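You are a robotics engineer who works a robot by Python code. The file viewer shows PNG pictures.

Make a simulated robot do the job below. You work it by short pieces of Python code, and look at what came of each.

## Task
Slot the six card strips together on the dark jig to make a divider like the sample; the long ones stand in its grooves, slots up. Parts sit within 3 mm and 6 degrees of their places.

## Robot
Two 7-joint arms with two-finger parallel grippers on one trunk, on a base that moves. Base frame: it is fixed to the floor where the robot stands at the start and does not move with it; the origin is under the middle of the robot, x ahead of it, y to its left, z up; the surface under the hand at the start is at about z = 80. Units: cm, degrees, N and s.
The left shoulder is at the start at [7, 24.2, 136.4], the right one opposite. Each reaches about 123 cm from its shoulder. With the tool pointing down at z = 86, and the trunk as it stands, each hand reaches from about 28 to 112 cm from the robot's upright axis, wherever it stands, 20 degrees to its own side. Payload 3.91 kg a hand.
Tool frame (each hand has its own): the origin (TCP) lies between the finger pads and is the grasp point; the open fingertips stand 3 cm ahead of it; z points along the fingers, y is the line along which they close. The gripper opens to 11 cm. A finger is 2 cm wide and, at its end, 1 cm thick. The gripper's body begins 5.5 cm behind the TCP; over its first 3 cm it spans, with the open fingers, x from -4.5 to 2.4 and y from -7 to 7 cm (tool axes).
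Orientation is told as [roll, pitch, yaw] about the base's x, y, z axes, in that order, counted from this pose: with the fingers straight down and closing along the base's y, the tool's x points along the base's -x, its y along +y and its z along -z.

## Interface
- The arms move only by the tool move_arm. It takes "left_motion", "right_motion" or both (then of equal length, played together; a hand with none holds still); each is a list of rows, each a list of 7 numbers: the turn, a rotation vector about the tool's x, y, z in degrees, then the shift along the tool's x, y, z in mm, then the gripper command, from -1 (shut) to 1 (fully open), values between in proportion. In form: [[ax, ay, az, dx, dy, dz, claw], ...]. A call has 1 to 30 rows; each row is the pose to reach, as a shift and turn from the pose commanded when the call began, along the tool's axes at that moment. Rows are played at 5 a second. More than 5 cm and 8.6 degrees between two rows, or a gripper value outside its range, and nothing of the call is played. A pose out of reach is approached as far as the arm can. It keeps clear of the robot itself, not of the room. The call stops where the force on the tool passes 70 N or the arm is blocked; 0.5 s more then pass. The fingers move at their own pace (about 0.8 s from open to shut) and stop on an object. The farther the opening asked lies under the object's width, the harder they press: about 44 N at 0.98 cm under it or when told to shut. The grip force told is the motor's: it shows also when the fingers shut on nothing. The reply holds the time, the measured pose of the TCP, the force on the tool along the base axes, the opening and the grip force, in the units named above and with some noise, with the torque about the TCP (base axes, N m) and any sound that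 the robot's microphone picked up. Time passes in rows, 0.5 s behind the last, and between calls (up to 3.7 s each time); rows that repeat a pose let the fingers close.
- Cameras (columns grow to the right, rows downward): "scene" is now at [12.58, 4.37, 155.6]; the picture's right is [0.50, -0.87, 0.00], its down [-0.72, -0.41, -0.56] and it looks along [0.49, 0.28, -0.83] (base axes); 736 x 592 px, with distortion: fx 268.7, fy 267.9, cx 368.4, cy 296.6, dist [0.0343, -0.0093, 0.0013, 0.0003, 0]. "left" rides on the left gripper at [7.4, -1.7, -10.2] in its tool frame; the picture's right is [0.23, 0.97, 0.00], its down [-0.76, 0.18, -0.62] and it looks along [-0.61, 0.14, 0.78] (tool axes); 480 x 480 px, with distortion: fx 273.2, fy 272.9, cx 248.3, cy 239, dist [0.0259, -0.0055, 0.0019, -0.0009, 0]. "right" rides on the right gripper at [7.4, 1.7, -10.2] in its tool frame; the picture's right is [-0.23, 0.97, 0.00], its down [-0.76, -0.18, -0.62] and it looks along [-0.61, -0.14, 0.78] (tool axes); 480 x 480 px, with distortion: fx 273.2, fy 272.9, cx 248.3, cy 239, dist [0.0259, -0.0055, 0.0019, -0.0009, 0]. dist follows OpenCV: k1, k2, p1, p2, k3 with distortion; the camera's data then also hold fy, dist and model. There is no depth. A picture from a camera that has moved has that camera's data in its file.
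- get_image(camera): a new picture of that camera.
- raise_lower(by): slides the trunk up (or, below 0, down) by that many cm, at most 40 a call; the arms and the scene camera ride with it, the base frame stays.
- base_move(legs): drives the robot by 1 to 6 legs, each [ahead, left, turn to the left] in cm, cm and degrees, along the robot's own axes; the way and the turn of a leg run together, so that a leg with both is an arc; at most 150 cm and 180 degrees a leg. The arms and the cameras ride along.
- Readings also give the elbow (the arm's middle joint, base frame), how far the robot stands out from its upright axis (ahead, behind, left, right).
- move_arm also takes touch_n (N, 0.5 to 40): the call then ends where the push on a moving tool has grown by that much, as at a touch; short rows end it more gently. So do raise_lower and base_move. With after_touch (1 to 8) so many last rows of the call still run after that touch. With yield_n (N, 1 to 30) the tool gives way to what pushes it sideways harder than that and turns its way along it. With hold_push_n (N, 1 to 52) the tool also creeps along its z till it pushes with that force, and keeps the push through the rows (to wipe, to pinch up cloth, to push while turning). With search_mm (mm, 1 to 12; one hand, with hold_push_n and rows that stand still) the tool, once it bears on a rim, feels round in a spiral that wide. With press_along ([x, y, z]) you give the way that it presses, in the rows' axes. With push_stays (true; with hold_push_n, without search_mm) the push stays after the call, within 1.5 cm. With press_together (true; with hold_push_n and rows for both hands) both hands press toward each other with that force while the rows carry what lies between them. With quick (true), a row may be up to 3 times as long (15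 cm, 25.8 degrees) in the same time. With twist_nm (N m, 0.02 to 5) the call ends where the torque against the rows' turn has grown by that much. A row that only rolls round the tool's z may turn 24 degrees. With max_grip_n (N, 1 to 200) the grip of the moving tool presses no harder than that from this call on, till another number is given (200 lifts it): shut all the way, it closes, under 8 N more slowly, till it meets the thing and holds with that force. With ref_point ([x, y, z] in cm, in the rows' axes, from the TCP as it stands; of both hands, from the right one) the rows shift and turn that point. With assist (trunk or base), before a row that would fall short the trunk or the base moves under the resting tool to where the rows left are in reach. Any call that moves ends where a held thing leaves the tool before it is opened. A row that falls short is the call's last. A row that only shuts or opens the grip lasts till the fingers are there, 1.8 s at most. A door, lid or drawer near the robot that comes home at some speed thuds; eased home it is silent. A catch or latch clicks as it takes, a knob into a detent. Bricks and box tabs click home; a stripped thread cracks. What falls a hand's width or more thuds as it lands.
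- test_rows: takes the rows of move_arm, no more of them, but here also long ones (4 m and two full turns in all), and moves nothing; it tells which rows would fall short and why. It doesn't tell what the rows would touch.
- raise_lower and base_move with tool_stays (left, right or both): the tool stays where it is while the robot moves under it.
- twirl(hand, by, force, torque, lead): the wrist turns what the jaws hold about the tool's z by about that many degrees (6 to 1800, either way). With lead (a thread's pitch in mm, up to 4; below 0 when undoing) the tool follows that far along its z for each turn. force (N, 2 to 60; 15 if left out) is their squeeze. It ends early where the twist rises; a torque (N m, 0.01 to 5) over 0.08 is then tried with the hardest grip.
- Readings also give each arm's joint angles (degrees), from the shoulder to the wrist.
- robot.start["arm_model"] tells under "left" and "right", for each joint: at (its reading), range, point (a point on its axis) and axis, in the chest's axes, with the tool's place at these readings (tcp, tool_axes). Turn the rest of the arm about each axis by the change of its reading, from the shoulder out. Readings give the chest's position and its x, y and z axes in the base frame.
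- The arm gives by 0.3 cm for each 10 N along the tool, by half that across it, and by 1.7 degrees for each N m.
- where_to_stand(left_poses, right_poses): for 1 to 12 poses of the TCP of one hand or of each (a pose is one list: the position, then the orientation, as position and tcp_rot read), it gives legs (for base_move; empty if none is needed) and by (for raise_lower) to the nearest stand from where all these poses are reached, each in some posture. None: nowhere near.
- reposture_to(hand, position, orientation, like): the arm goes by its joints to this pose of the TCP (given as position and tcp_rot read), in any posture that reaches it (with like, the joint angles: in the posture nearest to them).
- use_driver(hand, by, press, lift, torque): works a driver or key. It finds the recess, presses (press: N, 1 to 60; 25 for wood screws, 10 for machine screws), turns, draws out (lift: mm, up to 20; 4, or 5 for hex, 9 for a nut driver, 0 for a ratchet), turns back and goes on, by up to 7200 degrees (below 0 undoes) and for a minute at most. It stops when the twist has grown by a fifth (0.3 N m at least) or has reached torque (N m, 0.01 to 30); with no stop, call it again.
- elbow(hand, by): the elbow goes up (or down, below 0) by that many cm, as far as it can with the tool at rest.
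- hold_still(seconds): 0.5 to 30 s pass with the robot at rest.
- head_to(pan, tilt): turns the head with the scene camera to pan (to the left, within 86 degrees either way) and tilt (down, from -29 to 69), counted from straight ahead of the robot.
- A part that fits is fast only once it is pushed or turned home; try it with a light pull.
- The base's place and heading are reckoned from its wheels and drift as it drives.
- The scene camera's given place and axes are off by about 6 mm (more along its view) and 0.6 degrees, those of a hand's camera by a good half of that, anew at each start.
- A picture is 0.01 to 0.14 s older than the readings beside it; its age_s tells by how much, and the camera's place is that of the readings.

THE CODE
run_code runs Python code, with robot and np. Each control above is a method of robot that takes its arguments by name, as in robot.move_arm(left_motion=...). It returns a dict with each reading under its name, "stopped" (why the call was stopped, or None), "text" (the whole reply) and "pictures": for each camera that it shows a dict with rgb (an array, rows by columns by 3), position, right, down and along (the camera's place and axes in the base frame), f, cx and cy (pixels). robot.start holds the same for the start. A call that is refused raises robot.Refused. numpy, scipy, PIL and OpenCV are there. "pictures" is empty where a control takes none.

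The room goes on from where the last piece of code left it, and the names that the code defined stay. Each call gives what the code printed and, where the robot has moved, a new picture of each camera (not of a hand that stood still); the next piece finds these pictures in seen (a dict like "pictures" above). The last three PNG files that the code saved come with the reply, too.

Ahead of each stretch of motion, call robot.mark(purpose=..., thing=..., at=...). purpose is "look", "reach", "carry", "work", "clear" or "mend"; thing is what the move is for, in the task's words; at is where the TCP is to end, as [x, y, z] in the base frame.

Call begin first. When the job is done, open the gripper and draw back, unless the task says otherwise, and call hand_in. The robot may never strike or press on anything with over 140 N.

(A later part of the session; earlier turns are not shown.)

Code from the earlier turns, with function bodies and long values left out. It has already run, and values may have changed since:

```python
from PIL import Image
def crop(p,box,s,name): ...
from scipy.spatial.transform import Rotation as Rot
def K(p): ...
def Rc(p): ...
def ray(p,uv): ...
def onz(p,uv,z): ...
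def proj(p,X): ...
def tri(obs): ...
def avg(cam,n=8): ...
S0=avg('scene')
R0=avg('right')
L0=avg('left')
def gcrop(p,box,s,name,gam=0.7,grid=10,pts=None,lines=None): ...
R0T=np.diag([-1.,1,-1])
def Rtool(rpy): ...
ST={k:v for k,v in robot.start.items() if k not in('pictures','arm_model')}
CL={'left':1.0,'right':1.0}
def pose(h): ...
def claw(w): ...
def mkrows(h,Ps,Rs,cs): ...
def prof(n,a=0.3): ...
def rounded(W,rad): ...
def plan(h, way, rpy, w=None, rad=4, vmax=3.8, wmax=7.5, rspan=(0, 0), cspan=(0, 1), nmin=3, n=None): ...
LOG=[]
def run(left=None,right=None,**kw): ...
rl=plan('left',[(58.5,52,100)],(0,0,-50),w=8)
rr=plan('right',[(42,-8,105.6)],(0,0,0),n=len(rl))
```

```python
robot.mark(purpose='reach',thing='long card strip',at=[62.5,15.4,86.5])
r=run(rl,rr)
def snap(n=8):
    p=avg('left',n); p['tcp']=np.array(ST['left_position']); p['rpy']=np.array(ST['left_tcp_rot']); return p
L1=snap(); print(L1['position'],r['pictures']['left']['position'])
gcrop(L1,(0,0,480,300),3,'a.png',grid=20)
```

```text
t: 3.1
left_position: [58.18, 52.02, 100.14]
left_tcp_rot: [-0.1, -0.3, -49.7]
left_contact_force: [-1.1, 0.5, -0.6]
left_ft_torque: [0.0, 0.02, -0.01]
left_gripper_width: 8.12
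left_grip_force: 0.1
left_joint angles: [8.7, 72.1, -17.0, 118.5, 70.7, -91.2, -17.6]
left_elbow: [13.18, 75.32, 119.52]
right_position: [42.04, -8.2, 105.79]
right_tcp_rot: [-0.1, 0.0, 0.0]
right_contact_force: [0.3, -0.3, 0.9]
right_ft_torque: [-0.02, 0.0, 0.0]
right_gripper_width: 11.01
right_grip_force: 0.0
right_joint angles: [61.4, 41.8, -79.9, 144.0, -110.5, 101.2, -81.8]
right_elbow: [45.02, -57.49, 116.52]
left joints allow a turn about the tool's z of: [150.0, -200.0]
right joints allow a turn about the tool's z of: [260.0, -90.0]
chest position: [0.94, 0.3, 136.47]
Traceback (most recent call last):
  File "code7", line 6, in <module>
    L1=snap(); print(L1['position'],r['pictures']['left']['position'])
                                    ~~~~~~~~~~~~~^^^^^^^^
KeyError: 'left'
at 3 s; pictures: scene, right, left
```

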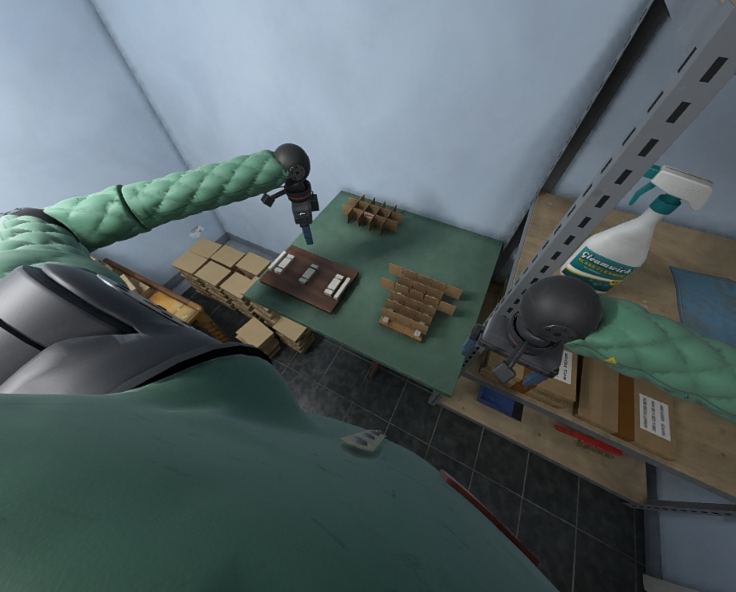

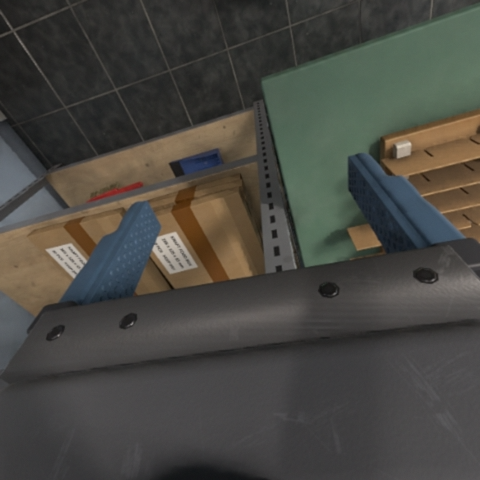

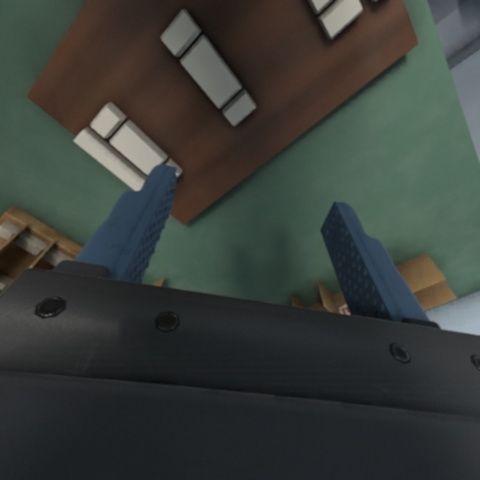

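```python
print(L1['position'],seen['left']['position'],Rc(L1),Rc(seen['left']))
for i in range(3):
    q=robot.get_image(camera='left')['pictures']['left']; print(q['position'],q['right'],q['age_s'])
p,Q=pose('left'); print(Q.T@(L1['position']-p),Rc(L1)@Q)
L0['tcp']=np.array(robot.start['left_position']);L0['rpy']=np.array(robot.start['left_tcp_rot'])
Q=Rtool(L0['rpy']);print(Q.T@(L0['position']-L0['tcp']),Rc(L0)@Q)
S1=avg('scene');R1=avg('right')
gcrop(L1,(20,0,280,230),5,'a.png',grid=10)
gcrop(L1,(280,0,440,90),8,'b.png',grid=10)
```

```text
[ 52.14  56.43 110.41] [ 52.14  56.43 110.41] [[ 0.597  0.802 -0.003]
 [ 0.626 -0.463  0.628]
 [ 0.502 -0.377 -0.778]] [[ 0.597  0.802 -0.003]
 [ 0.626 -0.463  0.628]
 [ 0.502 -0.377 -0.778]]
[ 52.14  56.43 110.41] [ 0.597  0.802 -0.003] 0.044
[ 52.14  56.43 110.41] [ 0.597  0.802 -0.003] 0.044
[ 52.14  56.43 110.41] [ 0.597  0.802 -0.003] 0.044
[  7.216  -1.772 -10.305] [[ 0.226  0.974  0.   ]
 [-0.761  0.177 -0.624]
 [-0.608  0.141  0.781]]
[  7.314  -1.777 -10.06 ] [[ 0.226  0.974 -0.001]
 [-0.762  0.177 -0.623]
 [-0.607  0.141  0.782]]
at 3 s; pictures: a.png, b.png
```

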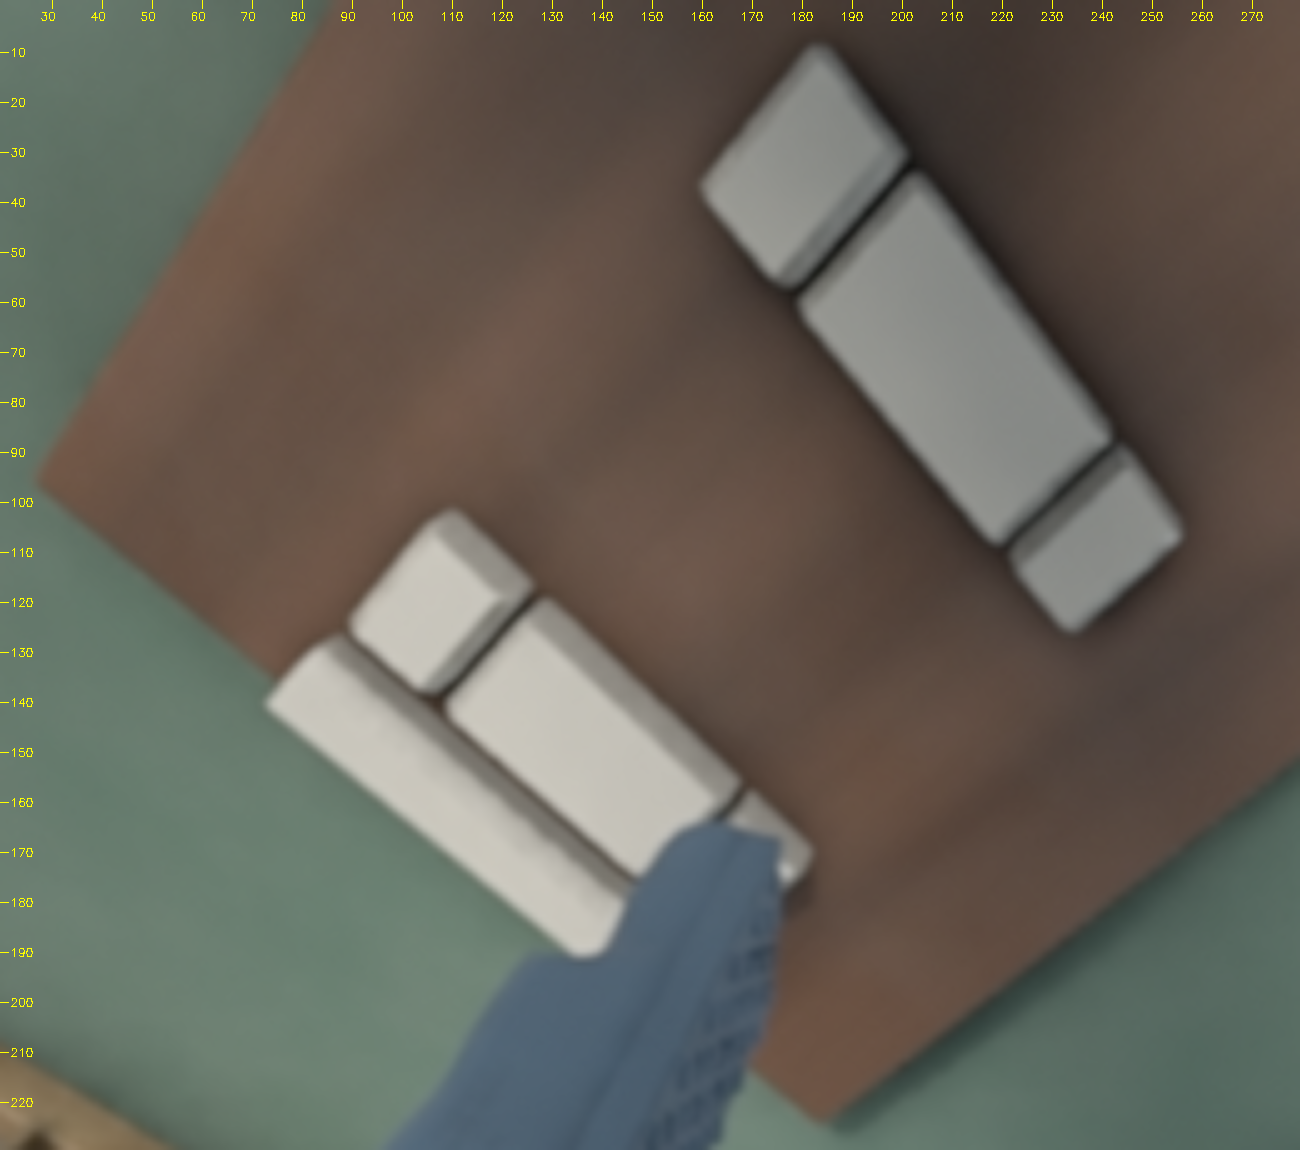

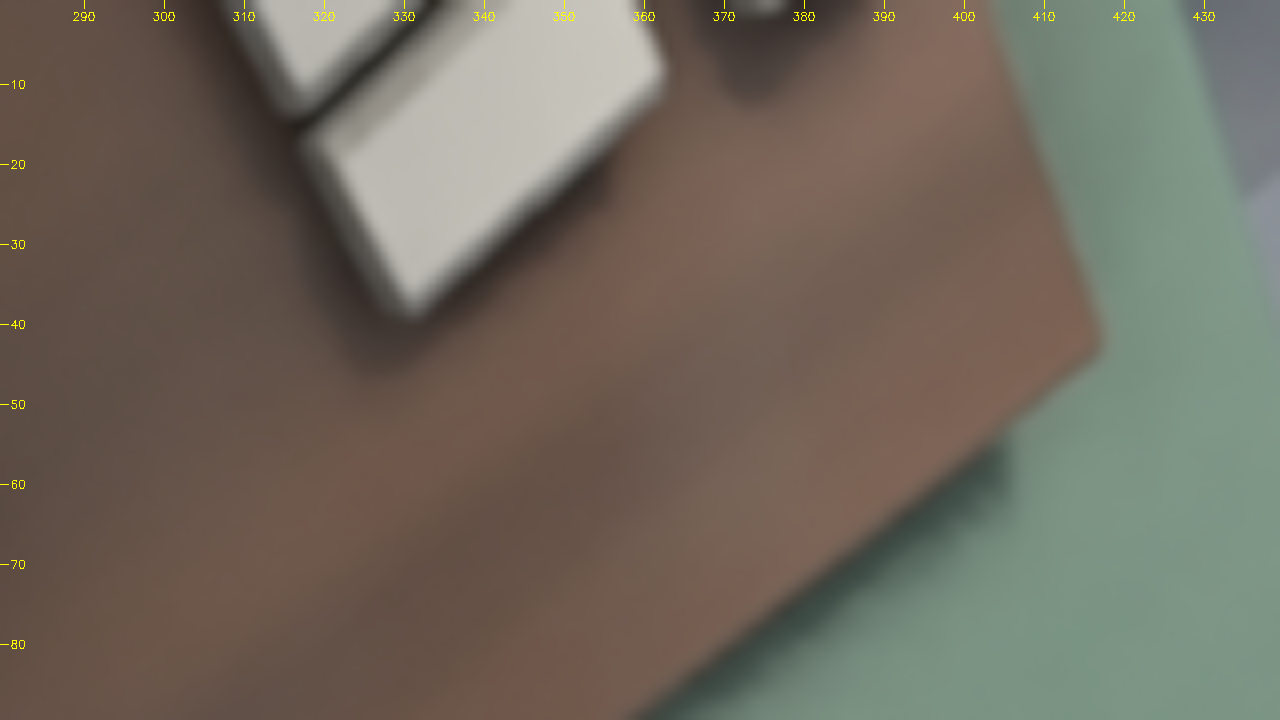

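```python
E=[((301,83.5),(477,24.5)),((306.5,119.7),(468.5,69.7)),((311.3,151),(461.5,108)),((273,189),(461,139.5)),((319,202),(450,170)),((284.5,232),(450,193.7))]
for z in(86,87):
  for e in E:
    a,b=onz(R0,e,z); print(z,(a+b)/2,np.linalg.norm(a-b).round(2),np.degrees(np.arctan2(*(b-a)[[1,0]])).round(2)-90)
for n,a,b in [('jig far+',(234.5,133),(417.8,43)),('mid far+',(107.5,60.5),(257,106.5)),('mid far-',(79,54),(234,126.5)),('end far+',(214,82),(363,9.3)),('end far-',(186.5,76.5),(331,39.8))]:
    print(n,tri([(L0,a),(L1,b)]))
gcrop(R1,(330,100,480,260),8,'a.png')
gcrop(S1,(370,255,470,350),12,'b.png')
```

```text
86 [52.002 14.6   86.   ] 14.91 3.4200000000000017
86 [55.385 14.782 86.   ] 14.89 3.4399999999999977
86 [58.775 14.974 86.   ] 14.88 3.519999999999996
86 [62.275 12.867 86.   ] 20.52 3.3799999999999955
86 [65.559 15.329 86.   ] 14.85 3.299999999999997
86 [69.056 13.209 86.   ] 20.43 3.489999999999995
87 [51.826 14.222 87.   ] 14.41 3.4200000000000017
87 [55.095 14.397 87.   ] 14.39 3.4399999999999977
87 [58.371 14.583 87.   ] 14.38 3.519999999999996
87 [61.753 12.547 87.   ] 19.83 3.3799999999999955
87 [64.926 14.926 87.   ] 14.35 3.299999999999997
87 [68.306 12.878 87.   ] 19.74 3.489999999999995
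jig far+ (array([61.658, 66.543, 82.432]), [array([-0.4,  1.3]), array([-0.6, -2. ])])
mid far+ (array([57.247, 53.39 , 84.4  ]), [array([-0.1,  1.7]), array([-0.9, -1.6])])
mid far- (array([57.455, 50.615, 83.897]), [array([-0. ,  1.9]), array([-0.9, -1.6])])
end far+ (array([56.761, 63.467, 83.537]), [array([-0.2,  1.3]), array([-0.7, -1.7])])
end far- (array([56.913, 60.721, 83.828]), [array([-0.3,  1.7]), array([-0.9, -2.1])])
at 3 s; pictures: a.png, b.png
```

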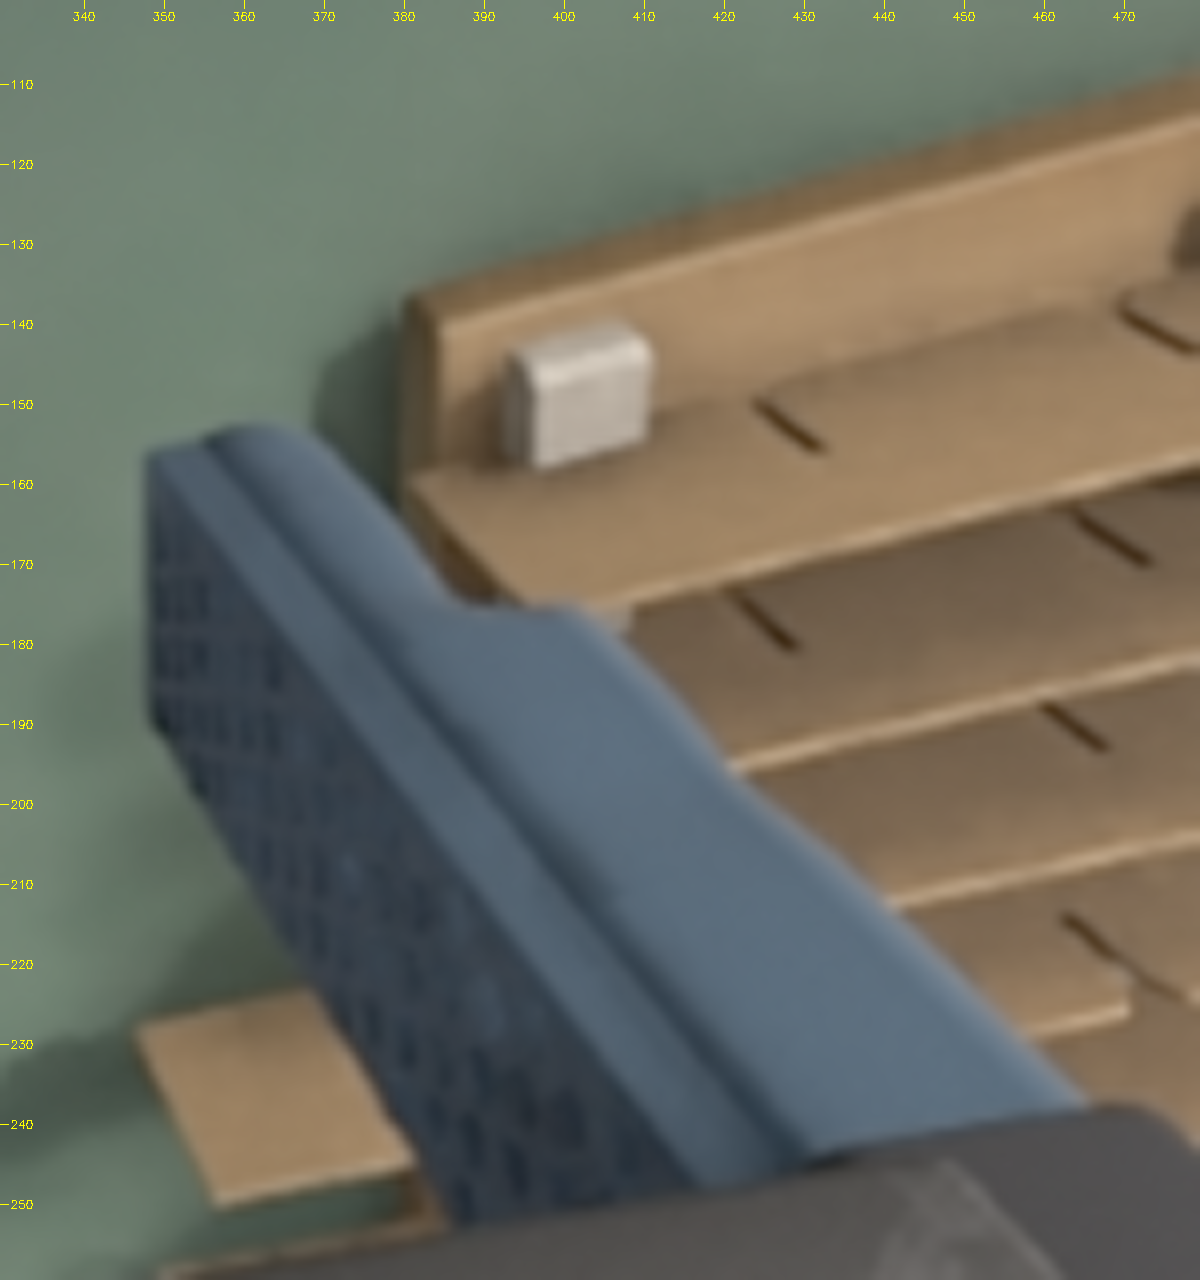

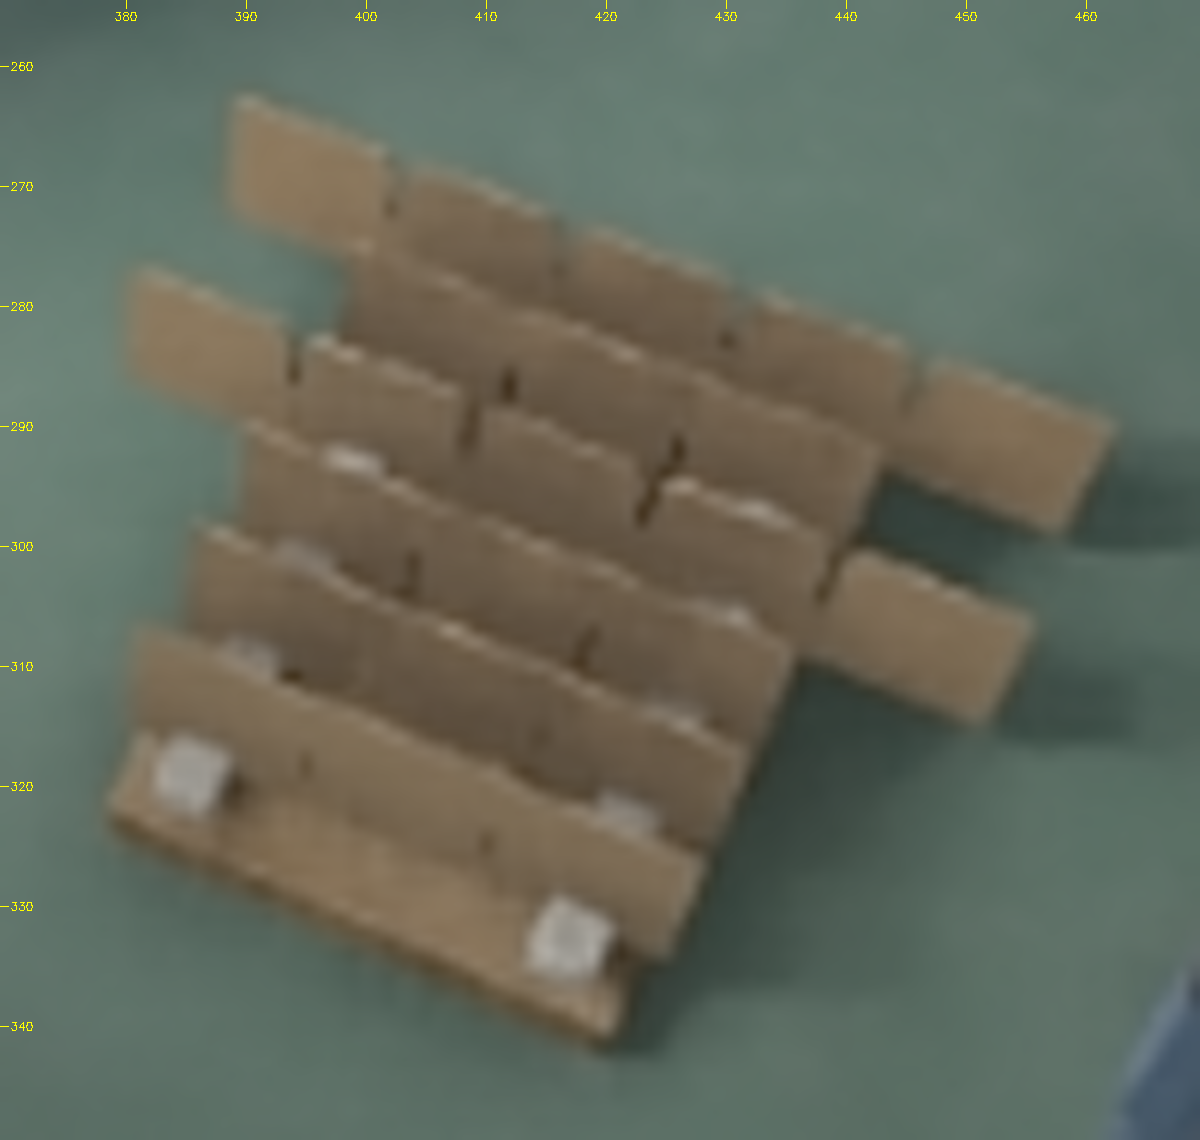

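```python
def measured(h): return np.array(ST[h+'_position'],float),Rtool(ST[h+'_tcp_rot'])
def applyrow(p,Q,row): return p+Q@np.array(row[3:6])/10,Q@Rot.from_rotvec(row[:3],degrees=True).as_matrix()
def rpyof(Q): return Rot.from_matrix(Q@R0T).as_euler('xyz',degrees=True)
CMD={'left':applyrow(np.array([58.41,67.45,105.6]),R0T,rl[-1])}
def pose(h): return CMD[h] if h in CMD else measured(h)
def go(rows,**kw):
    r=run(rows,**kw)
    if r['stopped']: CMD['left']=measured('left'); print('STOPPED',r['stopped'])
    else: CMD['left']=applyrow(*CMD['left'],rows[-1])
    print('cmd',CMD['left'][0],rpyof(CMD['left'][1]))
    return r
MN=np.array([7.4,-1.7,-10.2])
def snap(n=8):
    p=avg('left',n); p['tcp']=np.array(ST['left_position']); p['rpy']=np.array(ST['left_tcp_rot']); p['cmd']=CMD['left']; p['st']=dict(ST)
    print('tcp by cam',p['position']-Rtool(p['rpy'])@MN); return p
L1['cmd']=CMD['left']; L1['st']=dict(ST)
rows=plan('left',[(62.15,15.15,93.5)],(0,0,-86.6),w=2.4,vmax=4.2)
print(len(rows),robot.test_rows(left_motion=rows)['text'])
robot.mark(purpose='reach',thing='long card strip',at=[62.15,15.15,86.5])
go(rows); L2=snap(); gcrop(L2,(0,0,480,320),3,'a.png',grid=20)
```

```text
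12 every row is in reach
t: 6.6
left_position: [62.09, 14.99, 93.71]
left_tcp_rot: [0.2, 0.3, -86.4]
left_contact_force: [-0.4, -0.5, -0.3]
left_ft_torque: [0.02, -0.02, 0.0]
left_gripper_width: 2.5
left_grip_force: 0.2
left_joint angles: [38.2, 40.1, -55.0, 118.6, 54.3, -103.6, -24.6]
left_elbow: [35.47, 56.61, 103.7]
left joints allow a turn about the tool's z of: [160.0, -200.0]
chest position: [1.06, 0.02, 136.18]
cmd [62.15 15.15 93.5 ] [  0.    0.  -86.6]
tcp by cam [62.213 14.967 93.667]
at 7 s; pictures: scene, left, a.png
```

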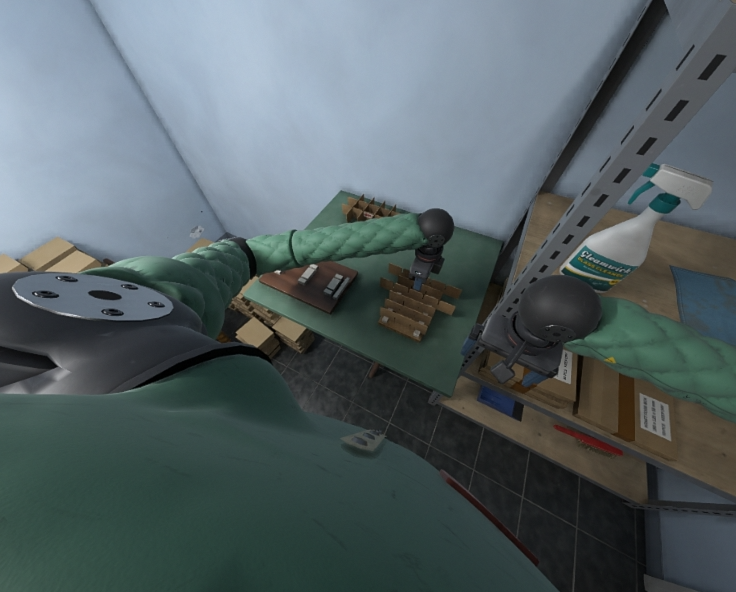

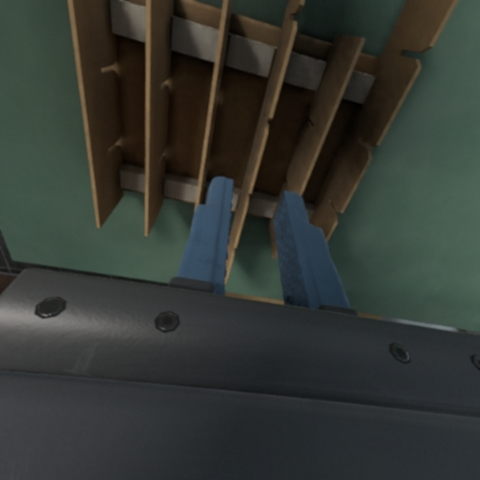

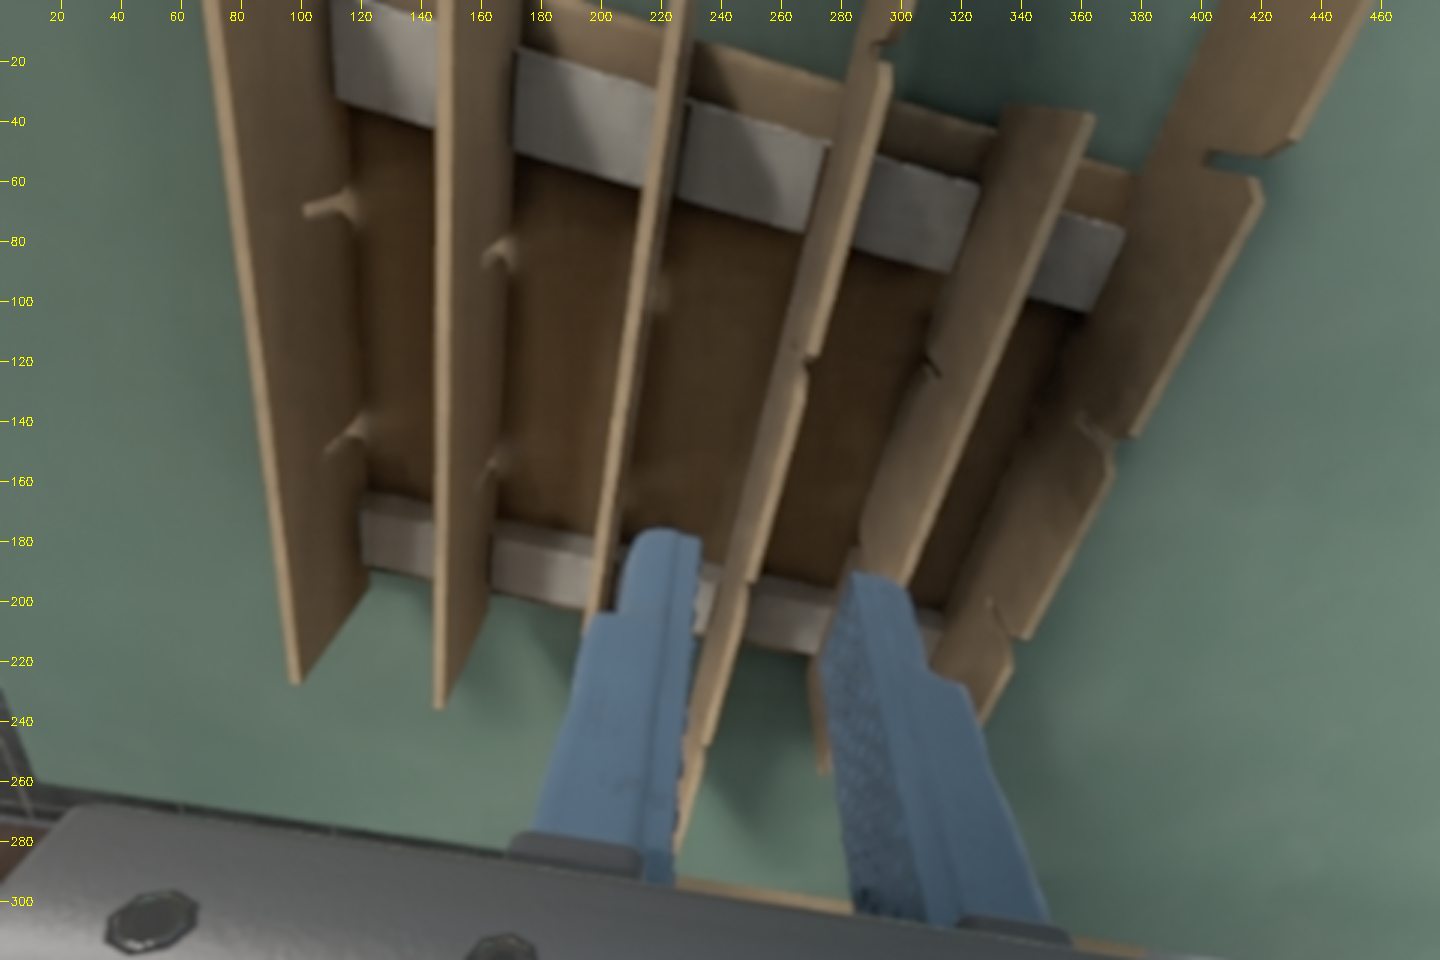

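```python
S2=avg('scene');R2=avg('right')
gcrop(L2,(260,0,460,160),7,'a.png',gam=0.6)
gcrop(L2,(190,150,360,310),8,'b.png',gam=0.6)
gcrop(L2,(60,40,240,250),6,'c.png',gam=0.6)
```

```text
at 7 s; pictures: a.png, b.png, c.png
```

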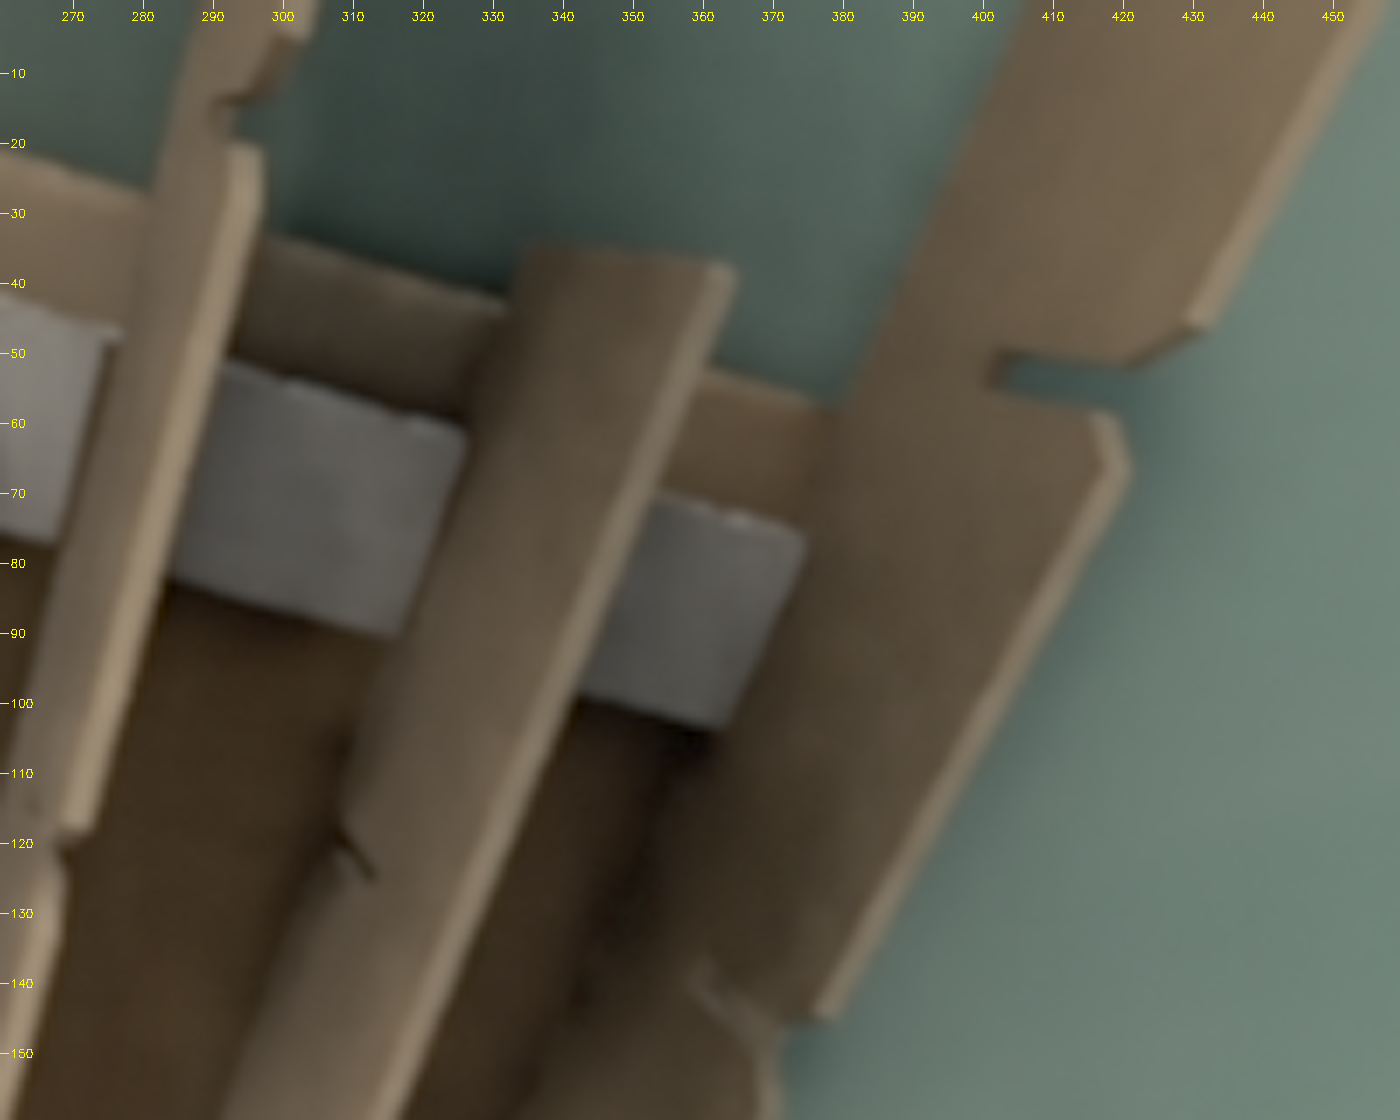

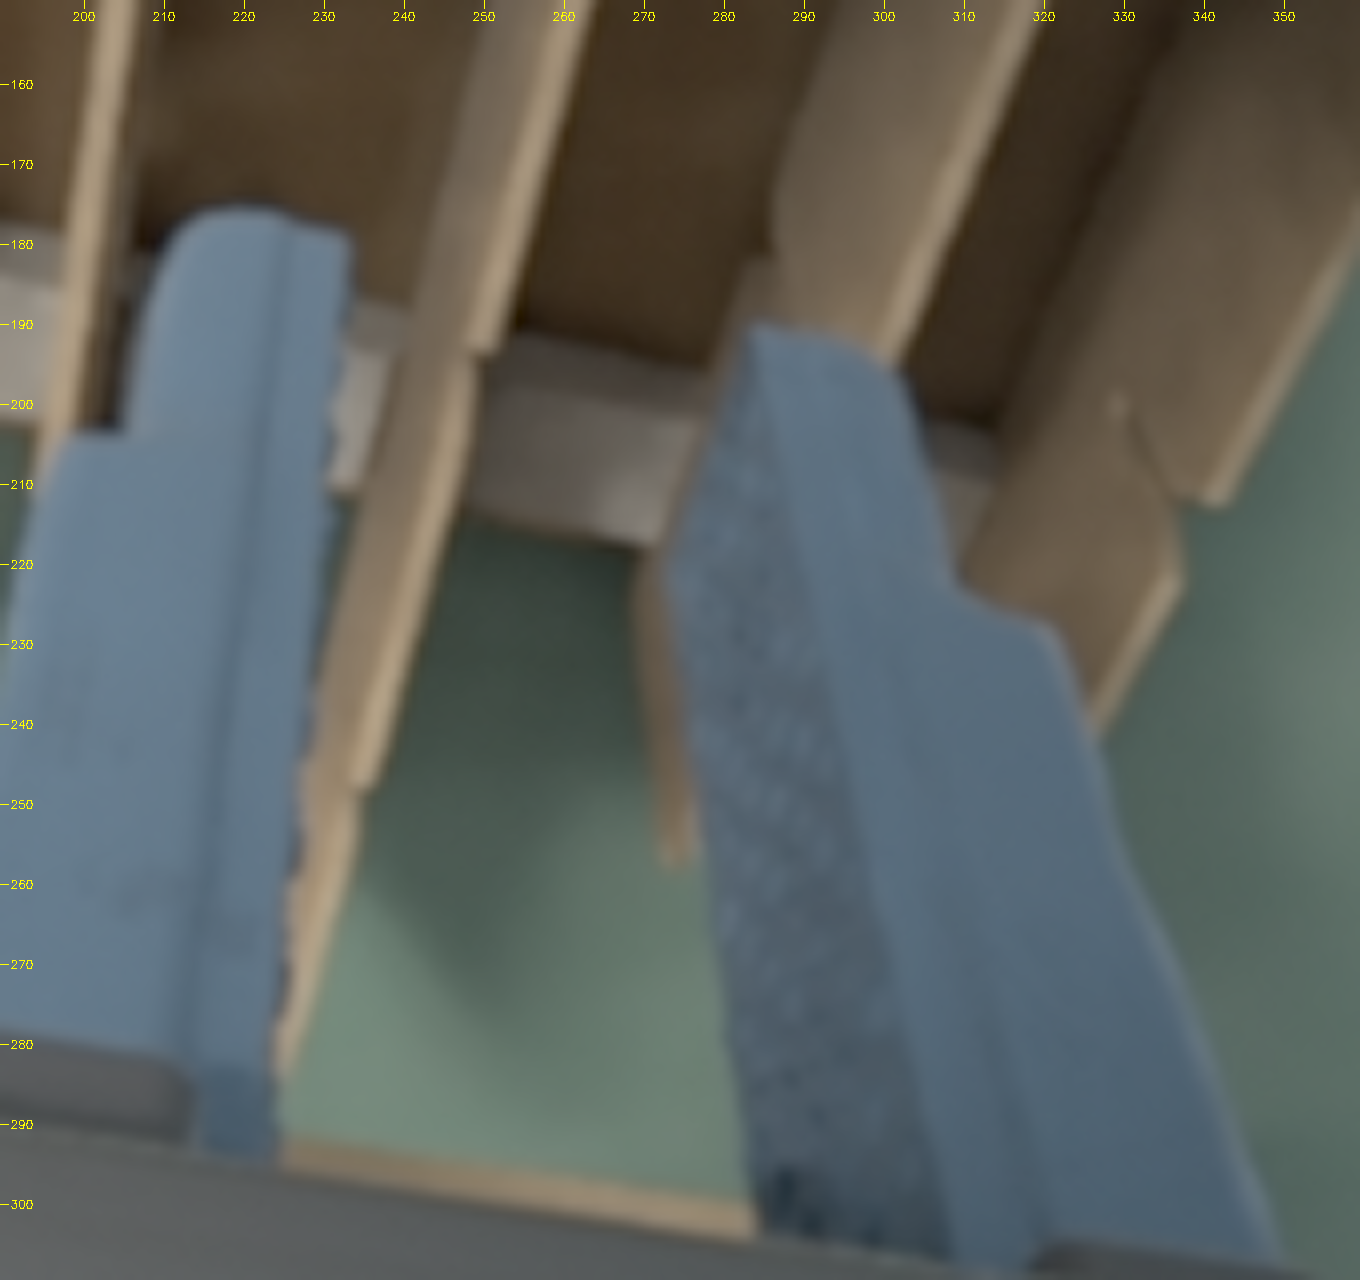

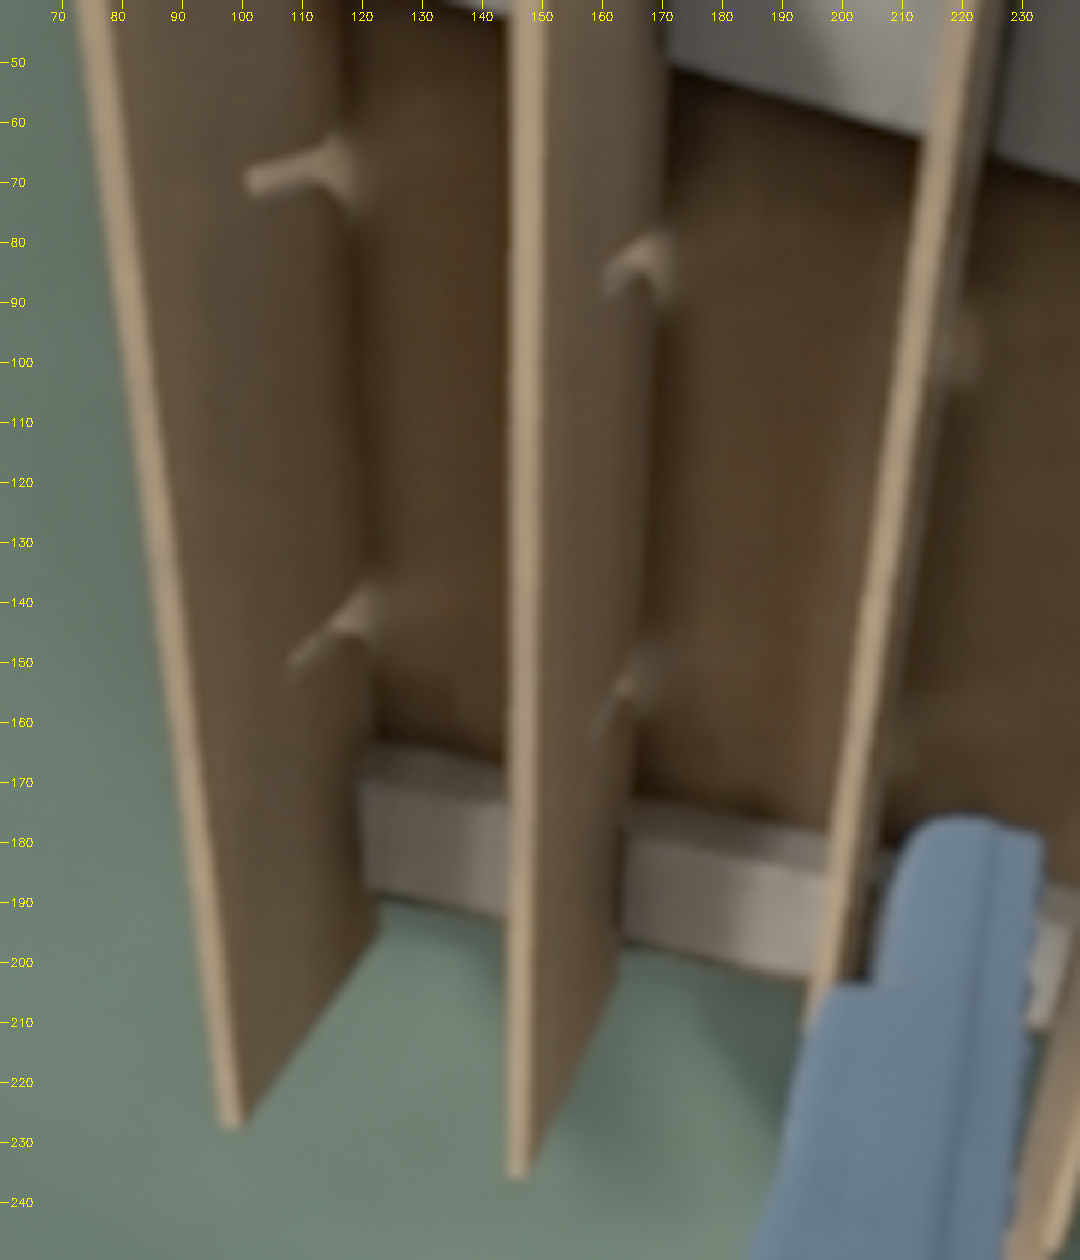

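```python
def multi(items,name,cols=2):
    ims=[]
    for (p,box,s,kw) in items:
        gcrop(p,box,s,'tmp_.bmp',**kw); ims.append(np.array(Image.open('tmp_.bmp')))
    H=max(i.shape[0] for i in ims);W=max(i.shape[1] for i in ims); rows_=(len(ims)+cols-1)//cols
    o=np.zeros((H*rows_,W*cols,3),np.uint8)
    for k,i in enumerate(ims): o[k//cols*H:k//cols*H+i.shape[0],k%cols*W:k%cols*W+i.shape[1]]=i
    Image.fromarray(o).save(name)
g=dict(gam=0.6)
multi([(L0,(110,150,170,210),10,g),(L0,(330,195,390,255),10,g),(L1,(140,155,200,215),10,g),(L1,(305,190,365,250),10,g)],'a.png')
```

```text
at 7 s; pictures: a.png
```

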